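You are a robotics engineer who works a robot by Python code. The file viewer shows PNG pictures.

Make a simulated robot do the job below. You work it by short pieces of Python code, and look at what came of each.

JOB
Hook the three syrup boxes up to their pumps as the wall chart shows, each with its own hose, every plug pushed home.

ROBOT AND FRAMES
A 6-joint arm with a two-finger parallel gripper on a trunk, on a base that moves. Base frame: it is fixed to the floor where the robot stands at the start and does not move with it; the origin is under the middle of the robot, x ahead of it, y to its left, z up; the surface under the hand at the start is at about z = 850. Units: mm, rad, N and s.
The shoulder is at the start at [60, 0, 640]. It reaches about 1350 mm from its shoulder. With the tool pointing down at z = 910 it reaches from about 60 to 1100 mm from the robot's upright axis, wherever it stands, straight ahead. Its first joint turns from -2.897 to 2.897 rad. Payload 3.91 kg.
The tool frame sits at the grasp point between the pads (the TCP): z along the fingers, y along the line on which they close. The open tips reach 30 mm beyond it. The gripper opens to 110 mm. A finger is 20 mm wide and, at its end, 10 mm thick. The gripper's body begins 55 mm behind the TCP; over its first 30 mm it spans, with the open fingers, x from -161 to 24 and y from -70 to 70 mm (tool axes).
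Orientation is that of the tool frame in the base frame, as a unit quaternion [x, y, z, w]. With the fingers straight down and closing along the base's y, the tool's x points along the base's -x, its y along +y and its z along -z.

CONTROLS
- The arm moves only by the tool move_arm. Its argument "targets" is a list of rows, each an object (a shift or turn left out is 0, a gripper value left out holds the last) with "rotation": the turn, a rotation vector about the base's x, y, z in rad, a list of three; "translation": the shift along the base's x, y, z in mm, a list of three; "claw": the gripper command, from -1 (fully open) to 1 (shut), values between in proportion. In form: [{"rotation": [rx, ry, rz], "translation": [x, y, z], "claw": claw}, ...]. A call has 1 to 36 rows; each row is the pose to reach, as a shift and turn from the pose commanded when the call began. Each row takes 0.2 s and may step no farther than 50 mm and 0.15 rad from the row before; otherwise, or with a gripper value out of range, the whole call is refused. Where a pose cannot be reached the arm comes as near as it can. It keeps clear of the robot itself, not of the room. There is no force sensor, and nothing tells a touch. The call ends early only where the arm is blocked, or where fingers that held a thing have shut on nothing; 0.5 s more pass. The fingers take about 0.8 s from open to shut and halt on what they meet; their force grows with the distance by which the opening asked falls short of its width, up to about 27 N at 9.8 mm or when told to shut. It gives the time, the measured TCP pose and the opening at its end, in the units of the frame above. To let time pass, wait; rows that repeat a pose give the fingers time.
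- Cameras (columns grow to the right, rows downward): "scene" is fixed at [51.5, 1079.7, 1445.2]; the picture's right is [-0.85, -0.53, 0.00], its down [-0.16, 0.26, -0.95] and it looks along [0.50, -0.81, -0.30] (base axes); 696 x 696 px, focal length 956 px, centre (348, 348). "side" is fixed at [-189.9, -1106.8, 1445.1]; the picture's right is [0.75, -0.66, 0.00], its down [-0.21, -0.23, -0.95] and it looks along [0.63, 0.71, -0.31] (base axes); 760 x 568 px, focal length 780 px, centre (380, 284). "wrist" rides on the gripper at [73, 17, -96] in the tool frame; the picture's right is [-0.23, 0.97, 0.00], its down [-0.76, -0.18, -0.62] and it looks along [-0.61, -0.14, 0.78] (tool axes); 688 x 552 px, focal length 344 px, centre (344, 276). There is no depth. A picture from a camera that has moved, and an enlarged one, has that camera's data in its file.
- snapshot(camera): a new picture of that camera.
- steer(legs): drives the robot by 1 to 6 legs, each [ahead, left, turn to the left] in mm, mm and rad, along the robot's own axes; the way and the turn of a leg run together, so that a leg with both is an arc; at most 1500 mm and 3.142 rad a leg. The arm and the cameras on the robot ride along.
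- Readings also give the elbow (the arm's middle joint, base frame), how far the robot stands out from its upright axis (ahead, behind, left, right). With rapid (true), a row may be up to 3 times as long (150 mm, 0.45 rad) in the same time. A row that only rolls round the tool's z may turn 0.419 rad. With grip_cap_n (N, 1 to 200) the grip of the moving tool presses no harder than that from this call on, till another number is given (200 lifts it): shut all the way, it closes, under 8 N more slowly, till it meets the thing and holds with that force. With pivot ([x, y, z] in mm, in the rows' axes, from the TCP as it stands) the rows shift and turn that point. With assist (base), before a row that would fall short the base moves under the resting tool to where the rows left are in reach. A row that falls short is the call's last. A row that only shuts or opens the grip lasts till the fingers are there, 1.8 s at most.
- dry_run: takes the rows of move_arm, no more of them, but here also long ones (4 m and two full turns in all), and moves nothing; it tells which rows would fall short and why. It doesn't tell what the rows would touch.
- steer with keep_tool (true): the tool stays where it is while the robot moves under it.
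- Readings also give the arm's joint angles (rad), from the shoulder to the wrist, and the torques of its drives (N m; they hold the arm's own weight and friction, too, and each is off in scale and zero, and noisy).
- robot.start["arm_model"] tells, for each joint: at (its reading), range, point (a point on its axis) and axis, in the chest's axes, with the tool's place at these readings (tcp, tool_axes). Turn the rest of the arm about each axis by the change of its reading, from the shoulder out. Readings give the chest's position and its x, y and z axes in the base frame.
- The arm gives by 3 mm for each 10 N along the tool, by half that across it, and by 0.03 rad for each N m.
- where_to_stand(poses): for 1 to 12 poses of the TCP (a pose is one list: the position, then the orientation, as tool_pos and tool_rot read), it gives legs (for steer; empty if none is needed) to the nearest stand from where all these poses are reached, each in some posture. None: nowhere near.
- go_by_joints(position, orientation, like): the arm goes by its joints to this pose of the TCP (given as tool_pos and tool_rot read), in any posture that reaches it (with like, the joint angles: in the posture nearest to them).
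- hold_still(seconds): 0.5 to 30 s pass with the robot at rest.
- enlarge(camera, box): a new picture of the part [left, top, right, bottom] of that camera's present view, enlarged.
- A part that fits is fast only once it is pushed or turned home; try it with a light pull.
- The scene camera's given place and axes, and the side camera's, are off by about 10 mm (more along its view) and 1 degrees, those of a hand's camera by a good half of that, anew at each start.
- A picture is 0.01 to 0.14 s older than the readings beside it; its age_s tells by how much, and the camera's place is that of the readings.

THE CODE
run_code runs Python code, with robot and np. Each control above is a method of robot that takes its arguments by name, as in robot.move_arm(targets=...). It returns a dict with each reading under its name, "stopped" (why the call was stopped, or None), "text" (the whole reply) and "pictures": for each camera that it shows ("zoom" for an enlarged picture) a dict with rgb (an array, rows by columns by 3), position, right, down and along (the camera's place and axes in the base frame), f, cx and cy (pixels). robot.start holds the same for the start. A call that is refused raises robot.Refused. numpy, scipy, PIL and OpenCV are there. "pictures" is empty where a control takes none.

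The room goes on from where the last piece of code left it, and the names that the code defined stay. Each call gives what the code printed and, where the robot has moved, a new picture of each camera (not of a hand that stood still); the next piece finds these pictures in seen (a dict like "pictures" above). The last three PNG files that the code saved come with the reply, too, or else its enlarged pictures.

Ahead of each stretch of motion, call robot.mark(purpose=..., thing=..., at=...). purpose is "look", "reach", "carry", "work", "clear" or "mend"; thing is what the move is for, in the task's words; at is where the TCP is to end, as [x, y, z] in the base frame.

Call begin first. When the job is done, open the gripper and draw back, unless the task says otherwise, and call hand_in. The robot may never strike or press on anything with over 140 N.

Request:
begin()

```text
The code runs in /workdir/runs/start0.
clock: 0.0
tool_pos: [589.5, 62.4, 999.5]
tool_rot: [0.0, 1.0, 0.0, 0.0]
width: 109.7
joint angles: [-0.117, -0.106, 0.0, 1.813, 0.0, 1.433, 0.117]
joint torques: [-0.32, -18.55, 1.33, -21.69, -0.09, -0.06, -0.01]
elbow: [43.6, -2.3, 1232.4]
robot x, y, heading: [-3.4, 1.8, 0.001]
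stands out: [753.0, 305.0, 305.0, 305.0]
chest position: [62.0, 0.6, 639.2]
chest axes: [[1.0, 0.0, -0.0025], [0.0, 1.0, -0.0002], [0.0025, 0.0002, 1.0]]
at 0 s; pictures: scene, wrist, side
```

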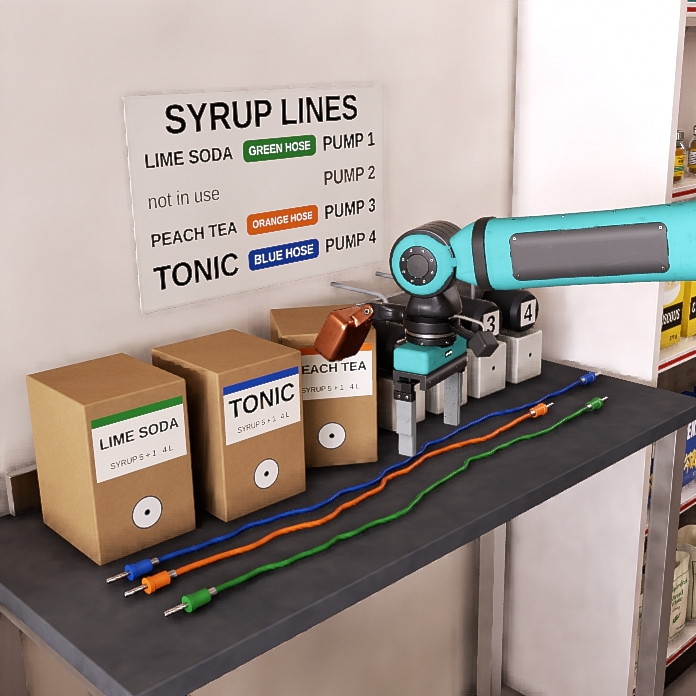

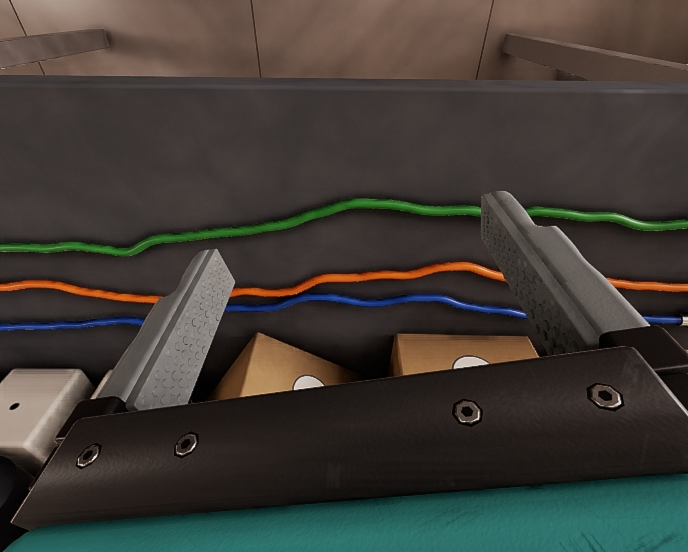

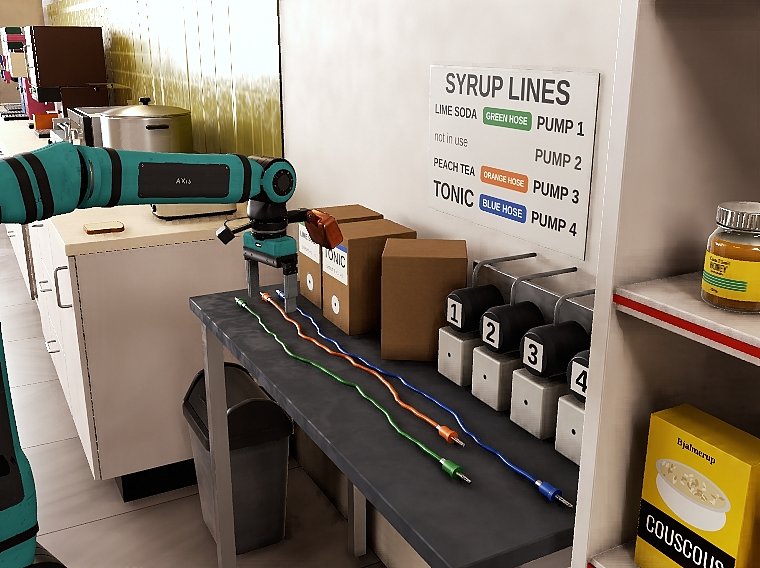

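```python
import json
from PIL import Image
print({k:v for k,v in robot.start.items() if k not in('pictures','text')})
for c,p in robot.start['pictures'].items():
    print(c,{k:v for k,v in p.items() if k!='rgb'})
Z={}
def zoom(name,cam,box):
    r=robot.enlarge(camera=cam,box=box)
    p=r['pictures']['zoom']; Z[name]=p
    Image.fromarray(p['rgb']).save(name+'.png')
    print(name,p['rgb'].shape,{k:v for k,v in p.items() if k!='rgb'})
    return p
zoom('a','scene',[90,520,230,660])
zoom('b','scene',[500,330,630,460])
zoom('c','side',[420,400,590,530])
```

```text
{'stopped': None, 'clock': 0.0, 'tool_pos': [589.5, 62.4, 999.5], 'tool_rot': [0.0, 1.0, 0.0, 0.0], 'width': 109.7, 'joint angles': [-0.117, -0.106, 0.0, 1.813, 0.0, 1.433, 0.117], 'joint torques': [-0.32, -18.55, 1.33, -21.69, -0.09, -0.06, -0.01], 'elbow': [43.6, -2.3, 1232.4], 'robot x, y, heading': [-3.4, 1.8, 0.001], 'stands out': [753.0, 305.0, 305.0, 305.0], 'chest position': [62.0, 0.6, 639.2], 'chest axes': [[1.0, 0.0, -0.0025], [0.0, 1.0, -0.0002], [0.0025, 0.0002, 1.0]], 'arm_model': {'at': [-0.11676, -0.10716, 0.0, 1.81392, 0.00035, 1.43274, 0.11676], 'range': [[-2.86234, 2.86234], [-1.46608, 2.05949], [0.0, 0.0], [0.03491, 2.56563], [-2.86234, 2.86234], [-2.00713, 2.00713], [-3.00197, 3.00197]], 'point': [[-1.2, -0.1, -149.3], [-1.6, -0.1, 0.7], [-20.9, -2.4, 177.4], [-20.4, -2.3, 595.0], [158.1, 18.7, 617.5], [524.4, 61.6, 567.9], [524.7, 61.7, 497.9]], 'axis': [[0.0025, 0.0002, -1.0], [-0.1165, 0.9932, -0.0001], [0.0, 0.0, 0.0], [-0.1165, 0.9932, -0.0001], [0.9844, 0.1154, -0.1331], [-0.1164, 0.9932, 0.0002], [0.0044, 0.0008, -1.0]], 'slides': [False, False, False, False, False, False, False], 'tcp': [525.3, 61.8, 362.9], 'tool_axes': [[-1.0, 0.0001, -0.0044], [0.0001, 1.0, 0.0008], [0.0044, 0.0008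, -1.0]]}}
scene {'position': array([  51.5, 1079.7, 1445.2]), 'right': array([-0.8479, -0.5301,  0.    ]), 'down': array([-0.1616,  0.2585, -0.9524]), 'along': array([ 0.5049, -0.8076, -0.3048]), 'f': 956.1, 'cx': 348.0, 'cy': 348.0, 'age_s': 0.035}
wrist {'position': array([ 518.3,   79.1, 1095.5]), 'right': array([ 2.277e-01,  9.737e-01, -7.000e-04]), 'down': array([ 0.7616, -0.1777,  0.6233]), 'along': array([ 0.6068, -0.1425, -0.782 ]), 'f': 344.3, 'cx': 344.0, 'cy': 276.0, 'age_s': 0.027}
side {'position': array([ -189.9, -1106.8,  1445.1]), 'right': array([ 0.7484, -0.6632,  0.    ]), 'down': array([-0.2059, -0.2323, -0.9506]), 'along': array([ 0.6304,  0.7115, -0.3104]), 'f': 780.3, 'cx': 380.0, 'cy': 284.0, 'age_s': 0.032}
a (696, 696, 3) {'position': array([  51.5, 1079.7, 1445.2]), 'right': array([-0.8479, -0.5301,  0.    ]), 'down': array([-0.1616,  0.2585, -0.9524]), 'along': array([ 0.5049, -0.8076, -0.3048]), 'f': 4753.3, 'cx': 1282.6, 'cy': -855.1, 'age_s': 0.035}
b (696, 696, 3) {'position': array([  51.5, 1079.7, 1445.2]), 'right': array([-0.8479, -0.5301,  0.    ]), 'down': array([-0.1616,  0.2585, -0.9524]), 'along': array([ 0.5049, -0.8076, -0.3048]), 'f': 5118.9, 'cx': -813.8, 'cy': 96.4, 'age_s': 0.035}
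c (568, 760, 3) {'position': array([ -189.9, -1106.8,  1445.1]), 'right': array([ 0.7484, -0.6632,  0.    ]), 'down': array([-0.2059, -0.2323, -0.9506]), 'along': array([ 0.6304,  0.7115, -0.3104]), 'f': 3409.2, 'cx': -166.2, 'cy': -506.8, 'age_s': 0.032}
at 0 s; pictures: a.png, b.png, c.png
```

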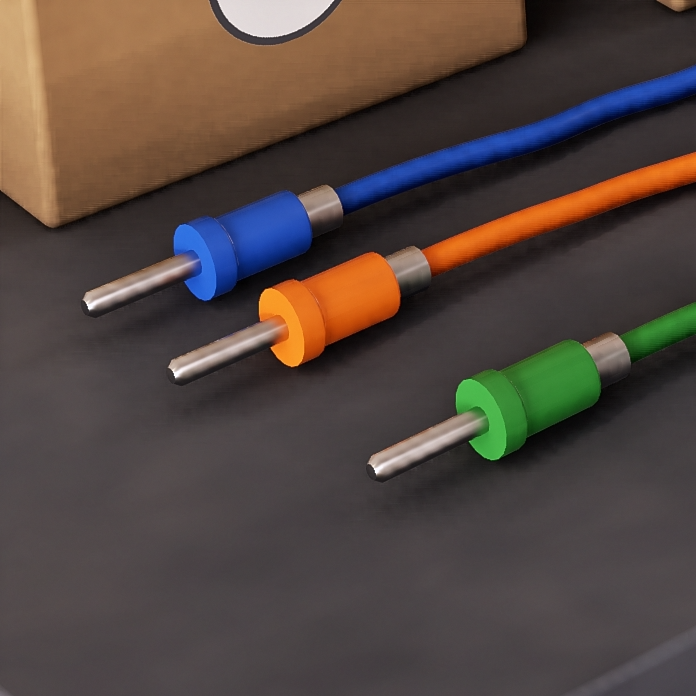

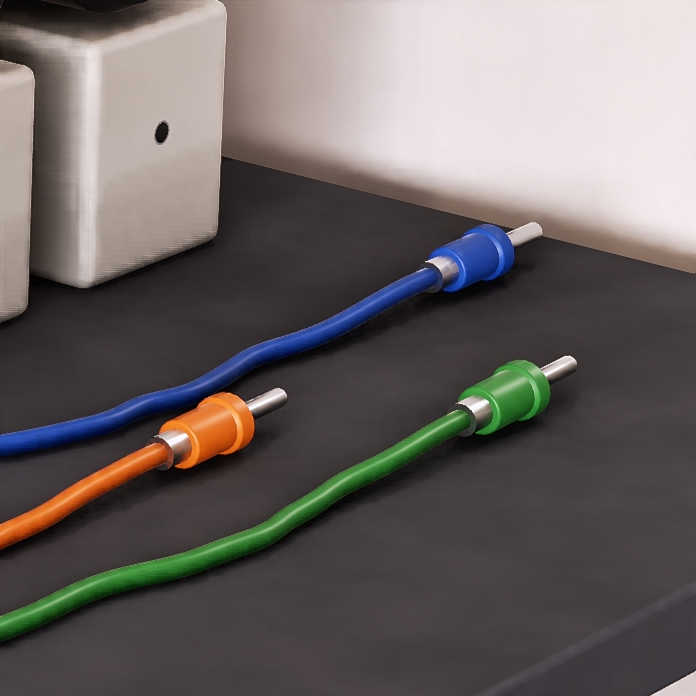

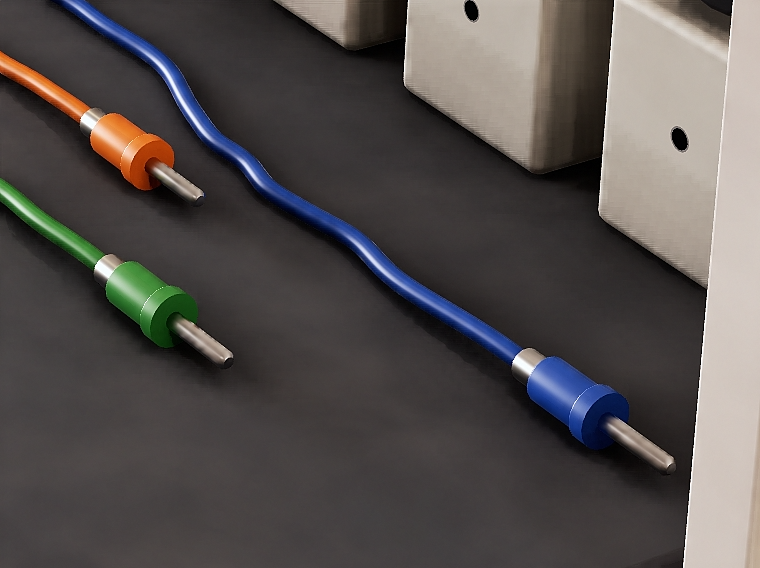

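```python
zoom('d','scene',[90,420,320,580])
zoom('e','side',[220,250,360,355])
zoom('f','side',[425,270,605,470])
```

```text
d (696, 696, 3) {'position': array([  51.5, 1079.7, 1445.2]), 'right': array([-0.8479, -0.5301,  0.    ]), 'down': array([-0.1616,  0.2585, -0.9524]), 'along': array([ 0.5049, -0.8076, -0.3048]), 'f': 2893.3, 'cx': 780.7, 'cy': -112.0, 'age_s': 0.035}
e (568, 760, 3) {'position': array([ -189.9, -1106.8,  1445.1]), 'right': array([ 0.7484, -0.6632,  0.    ]), 'down': array([-0.2059, -0.2323, -0.9506]), 'along': array([ 0.6304,  0.7115, -0.3104]), 'f': 4221.0, 'cx': 866.9, 'cy': 183.9, 'age_s': 0.032}
f (568, 760, 3) {'position': array([ -189.9, -1106.8,  1445.1]), 'right': array([ 0.7484, -0.6632,  0.    ]), 'down': array([-0.2059, -0.2323, -0.9506]), 'along': array([ 0.6304,  0.7115, -0.3104]), 'f': 2216.0, 'cx': -3.4, 'cy': 39.8, 'age_s': 0.032}
at 0 s; pictures: d.png, e.png, f.png
```

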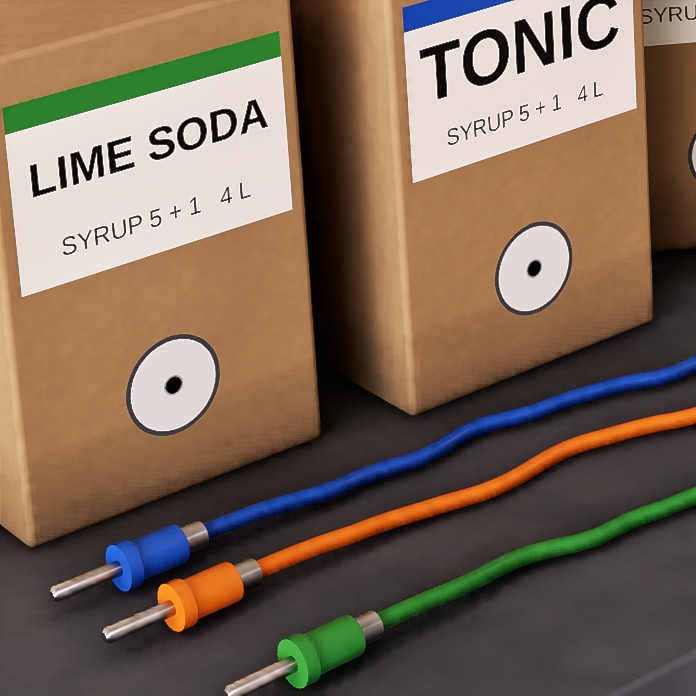

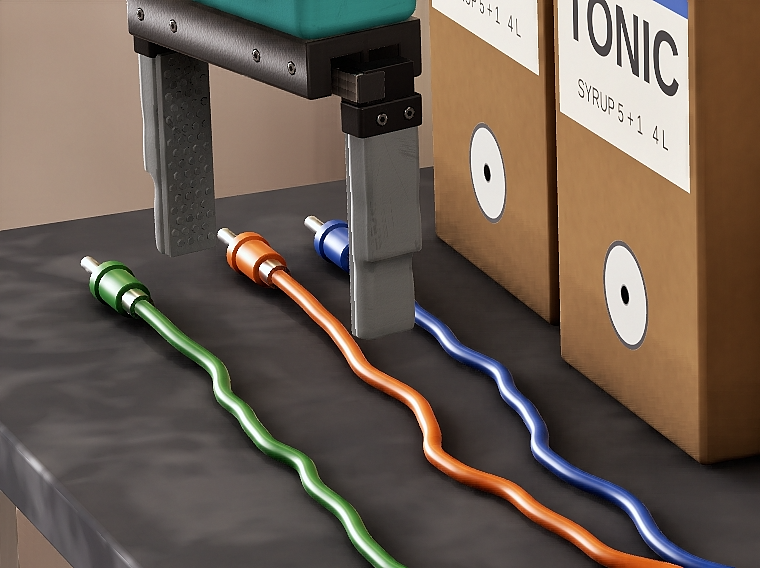

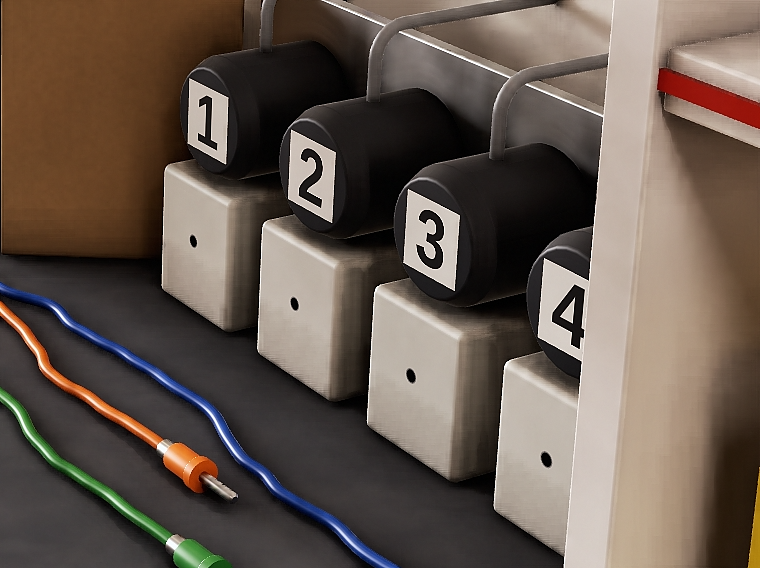

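```python
zoom('g','scene',[260,300,440,480])
zoom('h','scene',[370,290,550,470])
zoom('i','side',[200,150,370,310])
```

```text
g (696, 696, 3) {'position': array([  51.5, 1079.7, 1445.2]), 'right': array([-0.8479, -0.5301,  0.    ]), 'down': array([-0.1616,  0.2585, -0.9524]), 'along': array([ 0.5049, -0.8076, -0.3048]), 'f': 3697.0, 'cx': 340.3, 'cy': 185.6, 'age_s': 0.035}
h (696, 696, 3) {'position': array([  51.5, 1079.7, 1445.2]), 'right': array([-0.8479, -0.5301,  0.    ]), 'down': array([-0.1616,  0.2585, -0.9524]), 'along': array([ 0.5049, -0.8076, -0.3048]), 'f': 3697.0, 'cx': -85.1, 'cy': 224.3, 'age_s': 0.035}
i (568, 760, 3) {'position': array([ -189.9, -1106.8,  1445.1]), 'right': array([ 0.7484, -0.6632,  0.    ]), 'down': array([-0.2059, -0.2323, -0.9506]), 'along': array([ 0.6304,  0.7115, -0.3104]), 'f': 2770.0, 'cx': 717.2, 'cy': 475.7, 'age_s': 0.032}
at 0 s; pictures: g.png, h.png, i.png
```

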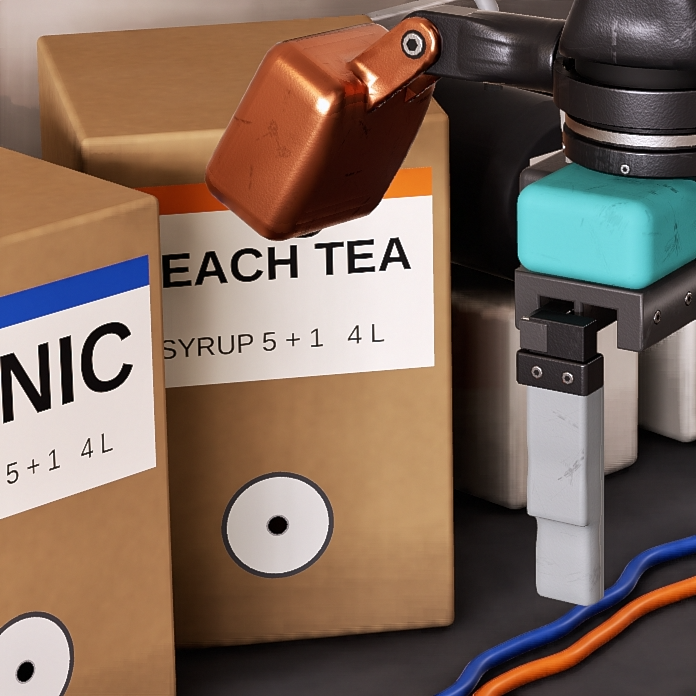

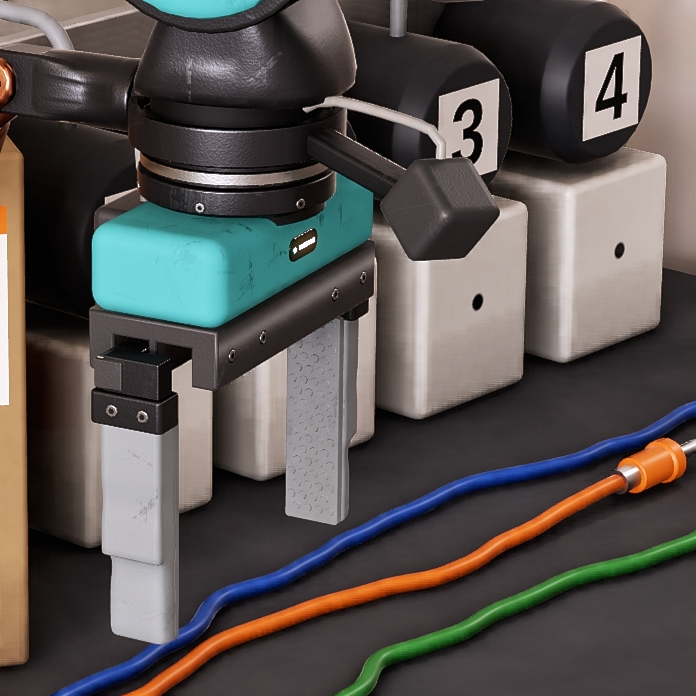

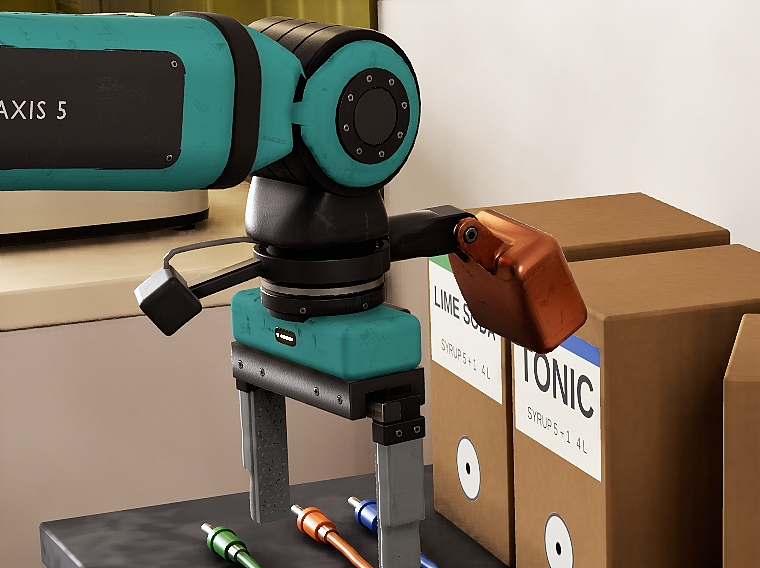

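```python
zoom('j','scene',[300,280,416,396])
zoom('k','side',[270,190,370,265])
zoom('l','side',[200,200,300,275])
```

```text
j (696, 696, 3) {'position': array([  51.5, 1079.7, 1445.2]), 'right': array([-0.8479, -0.5301,  0.    ]), 'down': array([-0.1616,  0.2585, -0.9524]), 'along': array([ 0.5049, -0.8076, -0.3048]), 'f': 5736.7, 'cx': 288.0, 'cy': 408.0, 'age_s': 0.035}
k (568, 760, 3) {'position': array([ -189.9, -1106.8,  1445.1]), 'right': array([ 0.7484, -0.6632,  0.    ]), 'down': array([-0.2059, -0.2323, -0.9506]), 'along': array([ 0.6304,  0.7115, -0.3104]), 'f': 5909.3, 'cx': 834.4, 'cy': 711.9, 'age_s': 0.032}
l (568, 760, 3) {'position': array([ -189.9, -1106.8,  1445.1]), 'right': array([ 0.7484, -0.6632,  0.    ]), 'down': array([-0.2059, -0.2323, -0.9506]), 'along': array([ 0.6304,  0.7115, -0.3104]), 'f': 5909.3, 'cx': 1364.5, 'cy': 636.2, 'age_s': 0.032}
at 0 s; pictures: j.png, k.png, l.png
```

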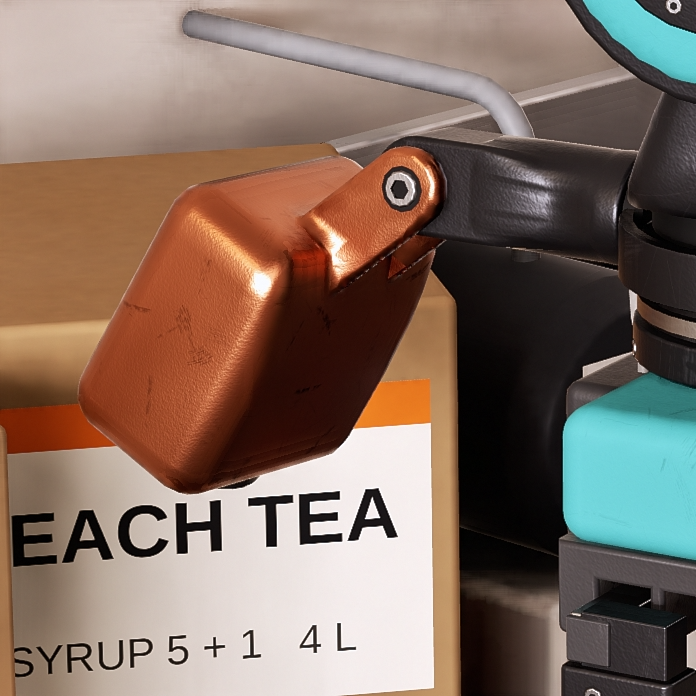

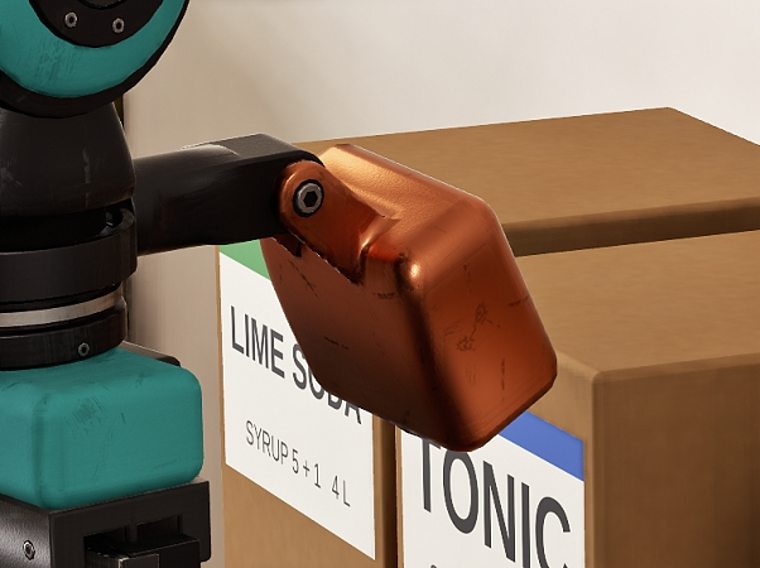

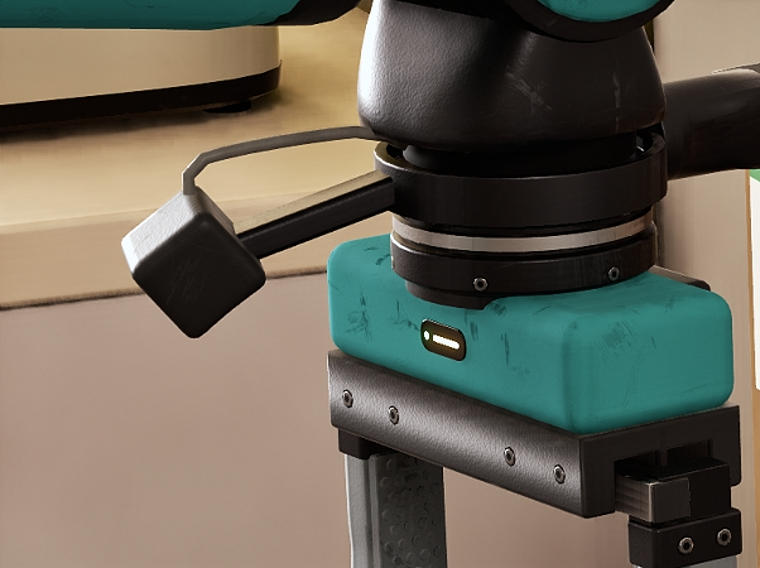

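```python
zoom('m','scene',[400,290,516,406])
zoom('n','wrist',[0,220,344,496])
zoom('o','wrist',[344,170,688,446])
```

```text
m (696, 696, 3) {'position': array([  51.5, 1079.7, 1445.2]), 'right': array([-0.8479, -0.5301,  0.    ]), 'down': array([-0.1616,  0.2585, -0.9524]), 'along': array([ 0.5049, -0.8076, -0.3048]), 'f': 5736.7, 'cx': -312.0, 'cy': 348.0, 'age_s': 0.035}
n (552, 688, 3) {'position': array([ 518.3,   79.1, 1095.5]), 'right': array([ 2.277e-01,  9.737e-01, -7.000e-04]), 'down': array([ 0.7616, -0.1777,  0.6233]), 'along': array([ 0.6068, -0.1425, -0.782 ]), 'f': 688.7, 'cx': 688.0, 'cy': 112.0, 'age_s': 0.027}
o (552, 688, 3) {'position': array([ 518.3,   79.1, 1095.5]), 'right': array([ 2.277e-01,  9.737e-01, -7.000e-04]), 'down': array([ 0.7616, -0.1777,  0.6233]), 'along': array([ 0.6068, -0.1425, -0.782 ]), 'f': 688.7, 'cx': 0.0, 'cy': 212.0, 'age_s': 0.027}
at 0 s; pictures: m.png, n.png, o.png
```

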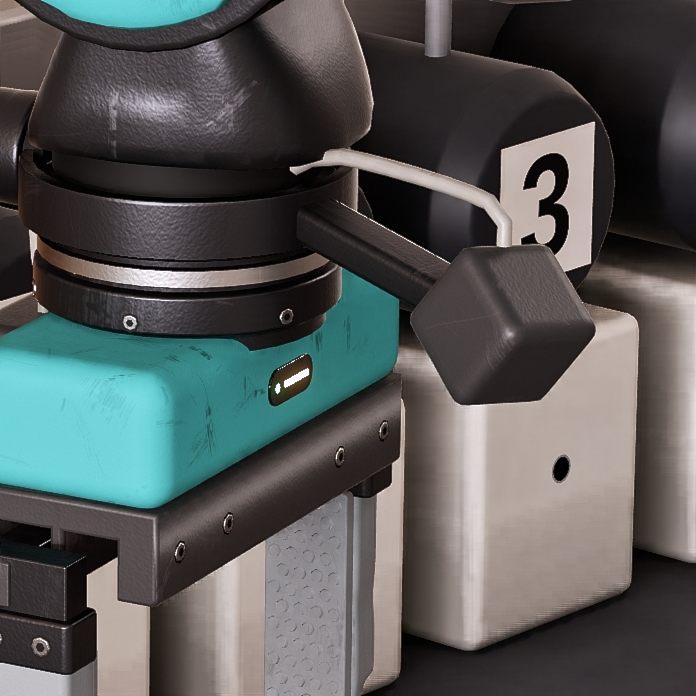

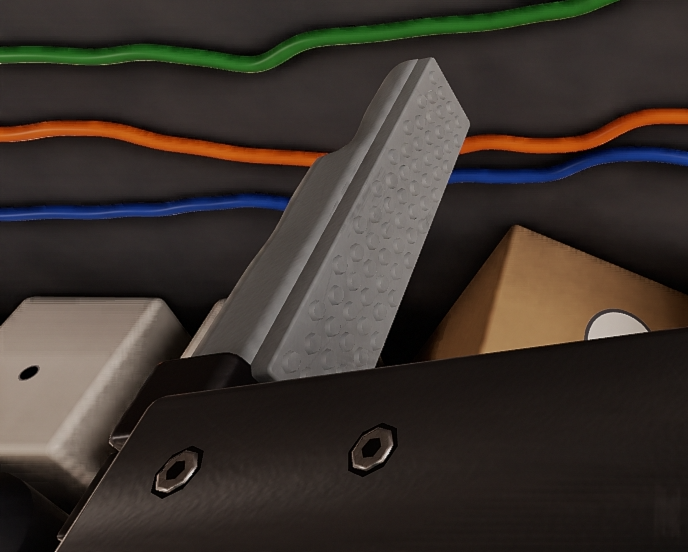

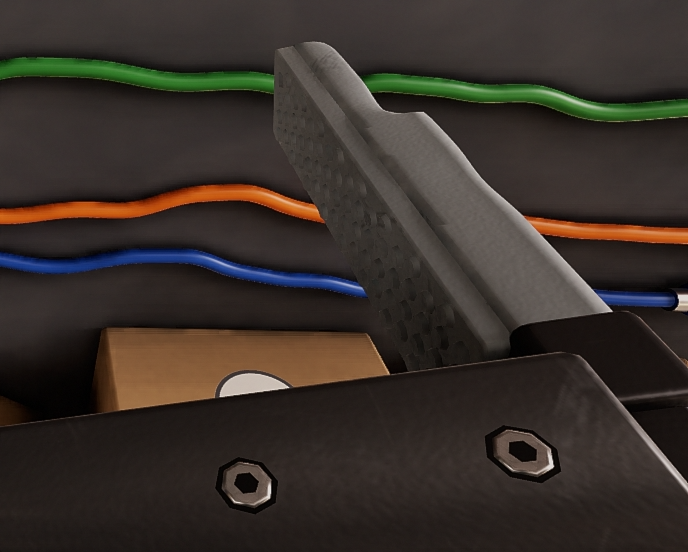

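```python
from scipy.spatial.transform import Rotation as Rot
from scipy.optimize import least_squares
np.set_printoptions(precision=2,suppress=True,linewidth=160)
for c in ('scene','side','wrist'): Z[c+'0']=robot.start['pictures'][c]
CAM={k:'scene' for k in 'abdghjm'}; CAM.update({k:'side' for k in 'cefikl'}); CAM.update({k:'wrist' for k in 'no'})
CAM.update({'scene0':'scene','side0':'side','wrist0':'wrist'})
_z=zoom
def zoom(name,cam,box,save=True):
    r=robot.enlarge(camera=cam,box=[int(round(b)) for b in box]); p=r['pictures']['zoom']; Z[name]=p; CAM[name]=cam
    if save: Image.fromarray(p['rgb']).save(name+'.png')
    return p
zoom('p','scene',[110,70,400,330]); zoom('q','side',[400,55,620,270]); zoom('r','scene',[15,290,325,580])
```

```text
at 0 s; pictures: p.png, q.png, r.png
```

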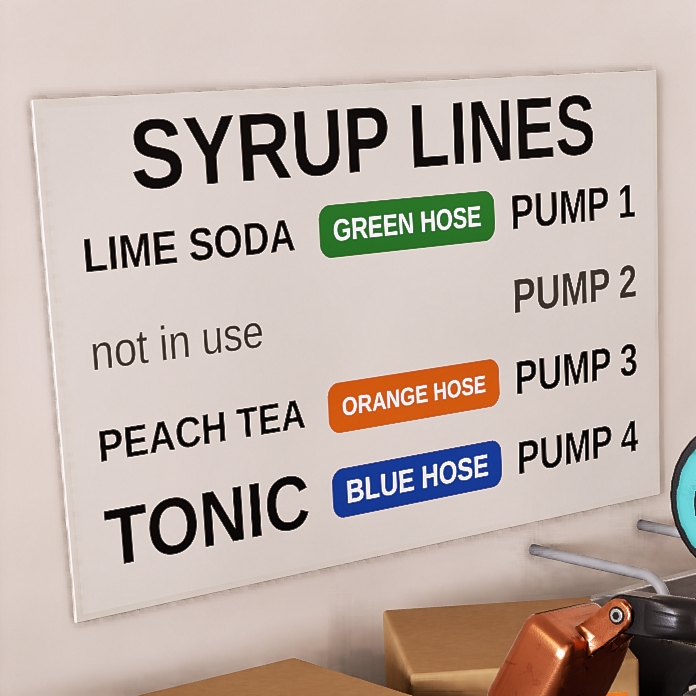

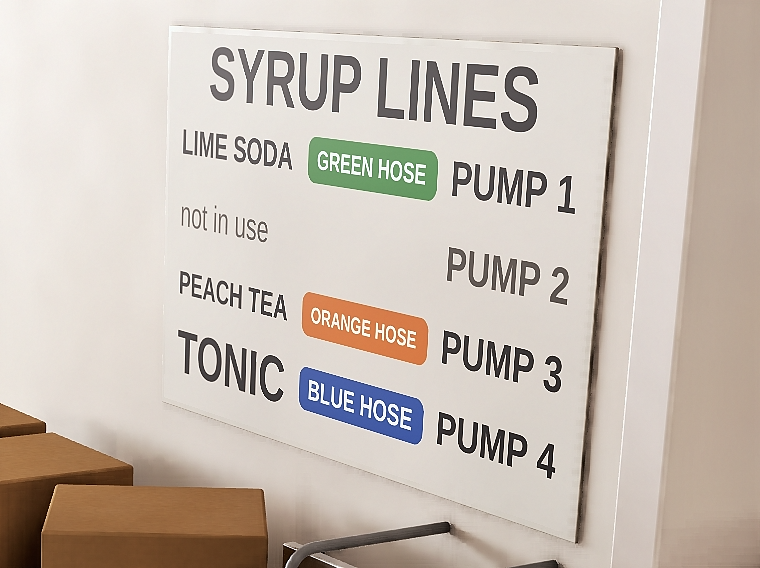

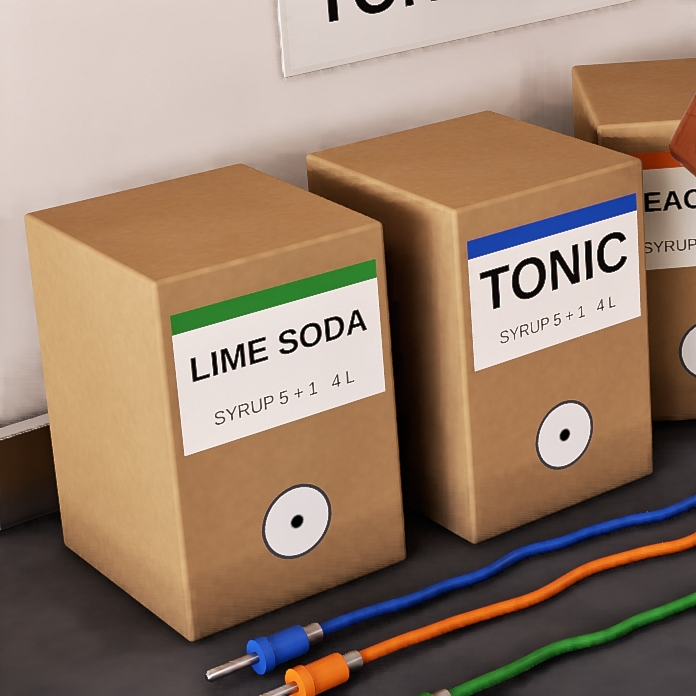

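```python
OBS={
'bLtip':[('a',88,305),('e',309,221)],'oLtip':[('a',174,373),('e',222,233)],'gLtip':[('a',373,470),('e',86,262)],
'bRtip':[('b',538,229),('c',671,467)],'oRtip':[('b',283,396),('c',201,198)],'gRtip':[('b',573,363),('c',229,362)],
'p4':[('b',162,132),('c',680,139),('f',546,459),('h',619,250)],'p3':[('m',562,469),('c',471,10),('f',411,376),('h',478,302)],
'p2':[('f',294.5,304),('n',29,373)],
'lime':[('d',173.5,384.5),('e',487,172)],'tonic':[('d',534,268),('e',625,295)],
'chTL':[('p',33,99),('q',170,26)],'chTR':[('p',656,70),('q',617,47)],'chBL':[('p',77,622),('q',163,401)],'chBR':[('p',660,494),('q',576,542)],
's1':[('m',180,552),('l',347,398),('o',522,452)],'s2':[('m',228,522),('l',393,415),('o',247,484)],'s3':[('m',340,456),('l',510,456),('n',373,449)],'s4':[('m',384,430),('l',560,473),('n',177,471)],
'tonBR':[('d',652,320),('e',702,463),('o',105,328)],'tonBL':[('d',415,415),('e',561,358),('o',368,334)],
'limeBR':[('d',319,435),('e',555,324)],
'tonLabBR':[('d',636.5,108),('e',690,193)],'tonLabBL':[('d',413,183),('e',561,111)],'limeLabBR':[('d',292,209),('e',539,75)],
'peachBR':[('g',453,625),('f',2,254),('n',516,225)],
'f+o-':[('h',168,644)],'f+i-':[('h',178,638),('e',165,256),('o',275,48)],'f+i+':[('e',216,248),('o',274,135)],
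'f-i+':[('h',285,515),('n',470,123)],'f-i-':[('h',337,524),('n',433,57)],
}
del OBS['f+o-']
T0=np.array(robot.start['tool_pos'])
KN={'f+i-':T0+[-10,54.85,-30],'f+i+':T0+[10,54.85,-30],'f-i+':T0+[10,-54.85,-30],'f-i-':T0+[-10,-54.85,-30]}
COR={c:np.zeros(6) for c in('scene','side','wrist')}
def cam(n,COR_=None):
    p=Z[n] if isinstance(n,str) else n; c=(COR_ or COR)[CAM[n]]
    M=np.array([p['right'],p['down'],p['along']]).T
    U,_,Vt=np.linalg.svd(M); M=U@Vt
    return np.array(p['position'])+M@c[:3], M@Rot.from_rotvec(c[3:]).as_matrix(), p['f'],p['cx'],p['cy']
def proj(n,X,C=None):
    o,M,f,cx,cy=cam(n,C); q=(np.asarray(X,float)-o)@M
    return np.stack([cx+f*q[...,0]/q[...,2],cy+f*q[...,1]/q[...,2]],-1)
def ray(n,u,v,C=None):
    o,M,f,cx,cy=cam(n,C); d=M@np.array([(u-cx)/f,(v-cy)/f,1]); return o,d/np.linalg.norm(d)
def tri(obs,C=None,err=False):
    A=np.zeros((3,3));b=np.zeros(3);L=[]
    for n,u,v in obs:
        o,d=ray(n,u,v,C);P=np.eye(3)-np.outer(d,d);A+=P;b+=P@o;L.append((P,o))
    X=np.linalg.solve(A,b)
    return (X,[round(float(np.linalg.norm(P@(X-o))),2) for P,o in L]) if err else X
def onz(n,u,v,z):
    o,d=ray(n,u,v);return o+d*(z-o[2])/d[2]
def onplane(n,u,v,p0,nn):
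    o,d=ray(n,u,v);return o+d*np.dot(np.array(p0)-o,nn)/np.dot(d,nn)
names=list(OBS)
SAMEZ=[['p2','p3','p4'],['lime','tonic'],['chTL','chTR'],['chBL','chBR'],['bLtip','oLtip','gLtip','bRtip','oRtip','gRtip'],['s1','s2','s3','s4'],['tonLabBR','tonLabBL','limeLabBR']]
def res(x):
    C={c:x[6*i:6*i+6] for i,c in enumerate(('scene','side','wrist'))}
    P=dict(zip(names,x[18:].reshape(-1,3)));r=[]
    for c in C:
        s=0.6 if c=='wrist' else 1
        r+=list(C[c][:3]/(np.array([7,7,12])*s))+list(C[c][3:]/(0.012*s))
    for k in names:
        for n,u,v in OBS[k]:
            s=1.0 if k in('p2','p3','p4','lime','tonic','s1','s2','s3','s4') else 2.0
            if k[0]=='f' or k.endswith(('nBR','nBL','hBR','eBR')): s=3
            r+=list((proj(n,P[k],C)-[u,v])/s)
    for k in KN: r+=list((P[k]-KN[k])/0.7)
    for g in SAMEZ:
        z=np.array([P[k][2] for k in g]); r+=list((z-z.mean())/(1.0 if 'bLtip' in g else 0.3))
    r+=list((P['chTL']-P['chBL'])[:2]/0.5)+list((P['chTR']-P['chBR'])[:2]/0.5)
    r+=[(P['s1'][1]+P['s4'][1]-2*T0[1])/1.0,(P['s2'][1]+P['s3'][1]-2*T0[1])/1.0]
    return np.array(r)
x0=np.r_[np.zeros(18),np.concatenate([tri(OBS[k]) for k in names])]
s=least_squares(res,x0,x_scale='jac',loss='soft_l1')
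COR={c:s.x[6*i:6*i+6] for i,c in enumerate(('scene','side','wrist'))}
P=dict(zip(names,s.x[18:].reshape(-1,3)))
for c in COR: print(c,COR[c][:3],np.degrees(COR[c][3:]))
for k in names: print(k,P[k],[np.round(proj(n,P[k])-[u,v],1).tolist() for n,u,v in OBS[k]])
```

```text
scene [ 1.33  1.   12.41] [ 0.66 -1.07  0.71]
side [-0.33  1.09  5.29] [0.65 0.45 0.18]
wrist [-0.63 -6.27 -2.18] [ 0.29 -0.17 -0.13]
bLtip [831.48 401.   860.4 ] [[0.0, -0.0], [-0.0, -0.2]]
oLtip [792.42 411.94 860.54] [[-0.0, -0.0], [-0.0, 0.1]]
gLtip [725.92 417.65 860.54] [[0.0, 0.1], [0.1, -0.1]]
bRtip [ 589.5  -613.85  860.45] [[-0.1, -0.2], [-0.1, 0.1]]
oRtip [ 604.99 -411.6   860.59] [[-0.6, -1.0], [-0.6, 1.2]]
gRtip [ 534.97 -486.97  860.52] [[-0.0, -0.0], [-0.0, 0.0]]
p4 [ 699.84 -537.32  899.71] [[-0.2, 0.3], [-0.1, -0.5], [0.5, 0.3], [0.5, 0.2]]
p3 [ 725.42 -431.14  899.64] [[-0.1, -0.2], [0.1, 0.1], [-0.2, -0.2], [0.1, 0.1]]
p2 [ 751.06 -325.28  899.68] [[0.0, -0.0], [0.0, -0.0]]
lime [858.83 303.69 899.92] [[-0.1, -0.1], [-0.0, 0.2]]
tonic [800.56 136.39 899.85] [[0.1, 0.1], [0.1, -0.3]]
chTL [1044.34  103.29 1390.87] [[0.2, 0.3], [-0.1, -1.1]]
chTR [ 924.87 -387.42 1390.89] [[0.3, -0.5], [-0.3, 0.7]]
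chBL [1044.32  103.29 1083.56] [[-0.2, -0.1], [0.1, 0.1]]
chBR [ 924.82 -387.41 1083.56] [[-1.0, -0.5], [0.6, 0.7]]
s1 [ 567.14  108.05 1063.  ] [[-0.1, -0.2], [0.0, 0.1], [0.0, -0.0]]
s2 [ 567.1    87.45 1063.04] [[0.2, 0.8], [0.2, -0.6], [-0.0, 0.1]]
s3 [ 567.08   37.26 1063.01] [[-0.2, -0.0], [-0.0, -0.2], [-0.0, -0.1]]
s4 [ 567.03   16.57 1062.98] [[-0.1, -0.2], [-0.3, 0.6], [0.0, 0.1]]
tonBR [784.35  70.68 851.42] [[-0.1, -0.2], [-0.4, 0.5], [-0.1, 0.6]]
tonBL [818.34 202.26 851.57] [[-0.5, 0.1], [-0.6, -0.5], [-1.0, -0.1]]
limeBR [842.7  237.22 851.27] [[-0.2, -0.3], [-0.2, 0.3]]
tonLabBR [785.    76.29 959.4 ] [[-0.1, -0.2], [-0.1, 0.2]]
tonLabBL [816.78 196.06 959.39] [[-0.1, -0.3], [-0.1, 0.1]]
limeLabBR [842.6  243.81 959.4 ] [[-0.1, -0.1], [-0.0, 0.2]]
peachBR [749.91 -68.05 851.07] [[-0.4, -0.3], [-0.3, 0.2], [-0.4, -0.4]]
f+i- [579.61 117.81 969.52] [[2.3, -1.6], [3.8, 1.1], [-0.0, -0.6]]
f+i+ [599.57 117.57 969.47] [[0.6, -2.5], [-1.5, -1.0]]
f-i+ [599.26   7.29 969.38] [[0.8, -0.6], [2.0, 0.9]]
f-i- [579.63   7.33 969.72] [[0.1, 0.2], [0.7, -1.0]]
at 0 s; pictures: none, as the robot has not moved
```

```python
def hd(v): return np.degrees(np.arctan2(v[1],v[0]))
# label corners -> face directions
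zl=959.4
for nm,a,b in [('lime',('d',22.5,297),('d',292,209)),('tonic',('d',413,183),('d',636.5,108)),('peach',('g',165,387),('g',434,366))]:
    A=onz(*a,zl);B=onz(*b,zl);print(nm,A,B,np.linalg.norm(A-B),'inward heading',hd(A-B)-90)
A=onz('n',516,225,851);B=onz('n',688,295,851);print('peach wrist',A,B,hd(B-A)-90)
A=onz('g',453,625,851);B=onz('g',176,647,851);print('peach scene',A,B,hd(B-A)-90)
P['peach']=onz('g',277.5,525,899.85);P['p1']=onz('f',193,241,899.7);print(P['peach'],P['p1'],P['p2']+(P['p2']-P['p3']),hd(P['p2']-P['p4'])-90)
print('box tops',tri([('r',641,157),('k',596,374)],err=True),tri([('r',492,111),('i',731,244)],err=True))
print('peach top',tri([('j',455,292),('q',42,532)],err=True),tri([('j',328,144),('q',267,537)],err=True),tri([('g',38,37),('q',263,489)],err=True),tri([('g',80,140),('q',56,485)],err=True))
# plugs: (tip, flange face centre, ferrule end)
for nm,n,pts in [('bL','a',[(88,305),(194,263),(336,202)]),('oL','a',[(174,373),(281,328),(424,262)]),('gL','a',[(373,470),(481,419),(623,350)]),
                 ('bR','c',[(671,467),(607,423),(519,361)]),('oR','c',[(201,198),(155,167),(87,119)]),('gR','c',[(229,362),(176,322),(102,266)])]:
    X=[onz(n,u,v,860.5) for u,v in pts];print(nm,X,[round(np.linalg.norm(x-X[0]),1) for x in X],hd(X[0]-X[2]))
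print('flange dia',82/4753*np.linalg.norm(P['gLtip']-cam('a')[0]),'body',69/4753*np.linalg.norm(P['gLtip']-cam('a')[0]),'pin',29/4753*np.linalg.norm(P['gLtip']-cam('a')[0]),'hole',26/3409*np.linalg.norm(P['p4']-cam('c')[0]))
# copper block: symmetric in tool y
def tool0(X): d=np.array(X)-T0; return np.array([-d[0],d[1],-d[2]])
def sym(a,b):
    o1,d1=ray(*a);o2,d2=ray(*b);o2=o2.copy();o2[1]=2*T0[1]-o2[1];d2=d2*[1,-1,1]
    t=np.linalg.lstsq(np.c_[d1,-d2],o2-o1,rcond=None)[0];return tool0(o1+t[0]*d1),tool0(o2+t[1]*d2)
for w in (30,35,40,45):
    print(w,[tool0(onplane('j',u,v,T0+[0,w,0],[0,1,0]))[[0,2]] for u,v in[(183,190),(78,402),(180,495),(275,285)]])
    print(w,[tool0(onplane('k',u,v,T0-[0,w,0],[0,1,0]))[[0,2]] for u,v in[(490,205),(558,375),(470,452),(405,275)]])
print('cam cube',[tool0(onplane('l',u,v,T0+[0,19,0],[0,1,0])) for u,v in[(121,243),(190,187),(266,277),(197,339)]])
print('cam cube',[tool0(onplane('m',u,v,T0+[0,19,0],[0,1,0])) for u,v in[(596,325),(540,244),(410,320),(535,402),(457,402)]])
print(tool0(tri([('l',194,263),('m',503,323)])))
```

```text
lime [875.37 363.37 959.4 ] [842.49 243.88 959.4 ] 123.93048446360385 inward heading -15.385956813476412
tonic [816.53 196.31 959.4 ] [784.78  76.5  959.4 ] 123.95372754254473 inward heading -14.840871156704608
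peach [829.74   7.77 959.4 ] [754.03 -62.94 959.4 ] 103.5923692246032 inward heading -46.9547806710386
peach wrist [750.27 -68.02 851.  ] [826.58   5.2  851.  ] -46.184591909526446
peach scene [749.72 -68.06 851.  ] [831.15   4.3  851.  ] -48.37536202923977
[798.94 -20.14 899.85] [ 777.16 -218.68  899.7 ] [ 776.7  -219.42  899.72] -13.58060621156325
box tops (array([ 784.97,   70.  , 1059.08]), [0.59, 0.59]) (array([ 890.46,   82.11, 1079.83]), [3.19, 3.19])
peach top (array([ 750.09,  -68.98, 1058.88]), [0.92, 0.92]) (array([ 858.7 , -182.1 , 1057.45]), [0.07, 0.07]) (array([ 958.26,  -88.68, 1057.23]), [0.13, 0.13]) (array([ 850.84,   26.49, 1057.73]), [0.57, 0.57])
bL [array([831.35, 401.12, 860.5 ]), array([823.81, 374.49, 860.5 ]), array([814.93, 335.79, 860.5 ])] [np.float64(0.0), np.float64(27.7), np.float64(67.4)] 75.8940943655249
oL [array([792.47, 411.9 , 860.5 ]), array([785.27, 385.05, 860.5 ]), array([777.12, 345.76, 860.5 ])] [np.float64(0.0), np.float64(27.8), np.float64(67.9)] 76.93023763679508
gL [array([725.99, 417.59, 860.5 ]), array([719.47, 389.87, 860.5 ]), array([711.07, 351.23, 860.5 ])] [np.float64(0.0), np.float64(28.5), np.float64(68.0)] 77.32818612601731
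bR [array([ 589.48, -613.89,  860.5 ]), array([ 594.78, -587.08,  860.5 ]), array([ 603.16, -547.69,  860.5 ])] [np.float64(0.0), np.float64(27.3), np.float64(67.6)] -101.67681970805991
oR [array([ 605.91, -411.06,  860.5 ]), array([ 610.25, -385.58,  860.5 ]), array([ 618.14, -345.05,  860.5 ])] [np.float64(0.0), np.float64(25.9), np.float64(67.1)] -100.4939673007834
gR [array([ 535.02, -486.94,  860.5 ]), array([ 540.18, -459.7 ,  860.5 ]), array([ 547.83, -419.63,  860.5 ])] [np.float64(0.0), np.float64(27.7), np.float64(68.5)] -100.77522257662132
flange dia 18.969740573338843 body 15.96234267756561 pin 6.708810690571054 hole 9.027985084064941
30 [array([-130.07, -127.32]), array([-159.04,  -75.76]), array([-132.73,  -58.69]), array([-107.12, -109.51])]
30 [array([-130.32, -120.67]), array([-151.47,  -73.23]), array([-122.39,  -58.11]), array([-102.95, -107.02])]
35 [array([-126.67, -128.93]), array([-155.49,  -77.63]), array([-129.32,  -60.64]), array([-103.84, -111.21])]
35 [array([-126.33, -122.09]), array([-147.38,  -74.86]), array([-118.43,  -59.81]), array([ -99.08, -108.5 ])]
40 [array([-123.28, -130.53]), array([-151.95,  -79.5 ]), array([-125.91,  -62.6 ]), array([-100.57, -112.91])]
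40 [array([-122.34, -123.51]), array([-143.3 ,  -76.49]), array([-114.47,  -61.5 ]), array([ -95.21, -109.98])]
45 [array([-119.88, -132.14]), array([-148.41,  -81.37]), array([-122.5 ,  -64.56]), array([ -97.29, -114.6 ])]
45 [array([-118.34, -124.93]), array([-139.21,  -78.11]), array([-110.51,  -63.2 ]), array([ -91.34, -111.46])]
cam cube [array([  97.48,   19.  , -119.7 ]), array([  78.37,   19.  , -130.01]), array([  59.4 ,   19.  , -105.24]), array([ 79.  ,  19.  , -93.51])]
cam cube [array([  98.88,   19.  , -115.31]), array([  86.62,   19.  , -129.93]), array([  59.15,   19.  , -110.4 ]), array([ 86.48,  19.  , -97.68]), array([ 69.74,  19.  , -95.04])]
[  78.93   18.13 -112.27]
at 0 s; pictures: none, as the robot has not moved
```

```python
import cv2, itertools
from PIL import ImageDraw
WH=np.radians(-13.6);U=np.array([np.cos(WH),np.sin(WH),0]);V=np.array([-np.sin(WH),np.cos(WH),0]);UP=np.array([0,0,1.])
def uv(X): X=np.asarray(X);return np.stack([X@U,X@V,X[...,2]],-1)
def W(u,v,z): return u*U+v*V+z*UP
print('rail',[tool0(onplane('m',u,v,[567,0,0],[1,0,0])) for u,v in[(157,515),(157,605),(401,375),(401,457)]],[tool0(onplane('l',u,v,[567,0,0],[1,0,0])) for u,v in[(329,352),(331,425),(583,440),(585,517)]])
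print('table',[uv(onz('scene0',u,v,850)) for u,v in[(160,691),(695,403),(545,360),(630,380),(0,582)]],[uv(onz('side0',u,v,850)) for u,v in[(190,297),(430,560),(570,527)]])
pf=(P['p4'],U)
print('pump',[uv(onplane('h',u,v,*pf)) for u,v in[(566,185),(666,155),(562,362),(660,328),(584,52),(641,36),(638,125)]], uv(tri([('h',641,36),('f',600,290)])),uv(tri([('m',595,122),('f',460,214)],)),uv(tri([('m',437,55),('f',496,157)])),uv(tri([('j',190,24),('q',445,527)])))
def basis(a):
    a=np.array(a,float);a/=np.linalg.norm(a);l=np.cross(UP,a);l/=np.linalg.norm(l);return a,l,np.cross(a,l)
PROF=[(28,2.2),(26.5,3.2),(0,3.2),(0,10.5),(-7,10.5),(-7,9),(-30,9),(-30,6),(-40,6)]
def plug_rings(F,a):
    a,l,h=basis(a);th=np.linspace(0,2*np.pi,49)
    return [F+s*a+r*(np.outer(np.cos(th),l)+np.outer(np.sin(th),h)) for s,r in PROF]
def overlay(n,curves=(),pts=(),out=None,col=(255,255,0)):
    im=Image.fromarray(Z[n]['rgb']).copy();d=ImageDraw.Draw(im)
    for c in curves: d.line([tuple(x-0.5) for x in proj(n,c)],fill=col,width=1)
    for X in pts:
        x,y=proj(n,X)-0.5;d.line([x-4,y,x+4,y],fill=(255,0,255));d.line([x,y-4,x,y+4],fill=(255,0,255))
    im.save((out or 'ov_'+n)+'.png')
def hv(deg,p=0): r=np.radians(deg);p=np.radians(p);return np.array([np.cos(r)*np.cos(p),np.sin(r)*np.cos(p),np.sin(p)])
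zoom('s','side',[522,470,582,515]);zoom('t','scene',[158,572,222,636])
overlay('s',plug_rings(np.array([594.78,-587.08,860.5]),hv(-101.7)))
overlay('t',plug_rings(np.array([719.47,389.87,860.5]),hv(77.3)))
```

```text
rail [array([ 22.5 ,  55.68, -74.26]), array([ 22.5 ,  55.42, -55.27]), array([ 22.5 , -53.54, -73.6 ]), array([ 22.5 , -54.35, -54.96])] [array([ 22.5 ,  52.55, -73.91]), array([ 22.5 ,  53.48, -55.08]), array([ 22.5 , -56.11, -73.8 ]), array([ 22.5 , -55.6 , -54.99])]
table [array([511.67, 645.96, 850.  ]), array([ 525.98, -454.53,  850.  ]), array([ 856.59, -478.74,  850.  ]), array([ 671.1 , -485.98,  850.  ]), array([820.33, 668.32, 850.  ])] [array([523.8 , 670.28, 850.  ]), array([ 505.08, -450.68,  850.  ]), array([ 696.53, -479.55,  850.  ])]
pump [array([ 806.56, -312.96,  942.16]), array([ 806.56, -392.68,  940.07]), array([ 806.56, -314.82,  853.56]), array([ 806.56, -394.05,  851.23]), array([ 806.56, -323.24, 1004.75]), array([ 806.56, -368.  , 1004.1 ]), array([ 806.56, -368.57,  960.09])] [ 813.27 -377.93 1000.54] [ 814.82 -270.12 1001.14] [ 857.02 -247.82 1018.55] [ 990.24  -29.   1062.94]
at 0 s; pictures: t.png, ov_s.png, ov_t.png
```

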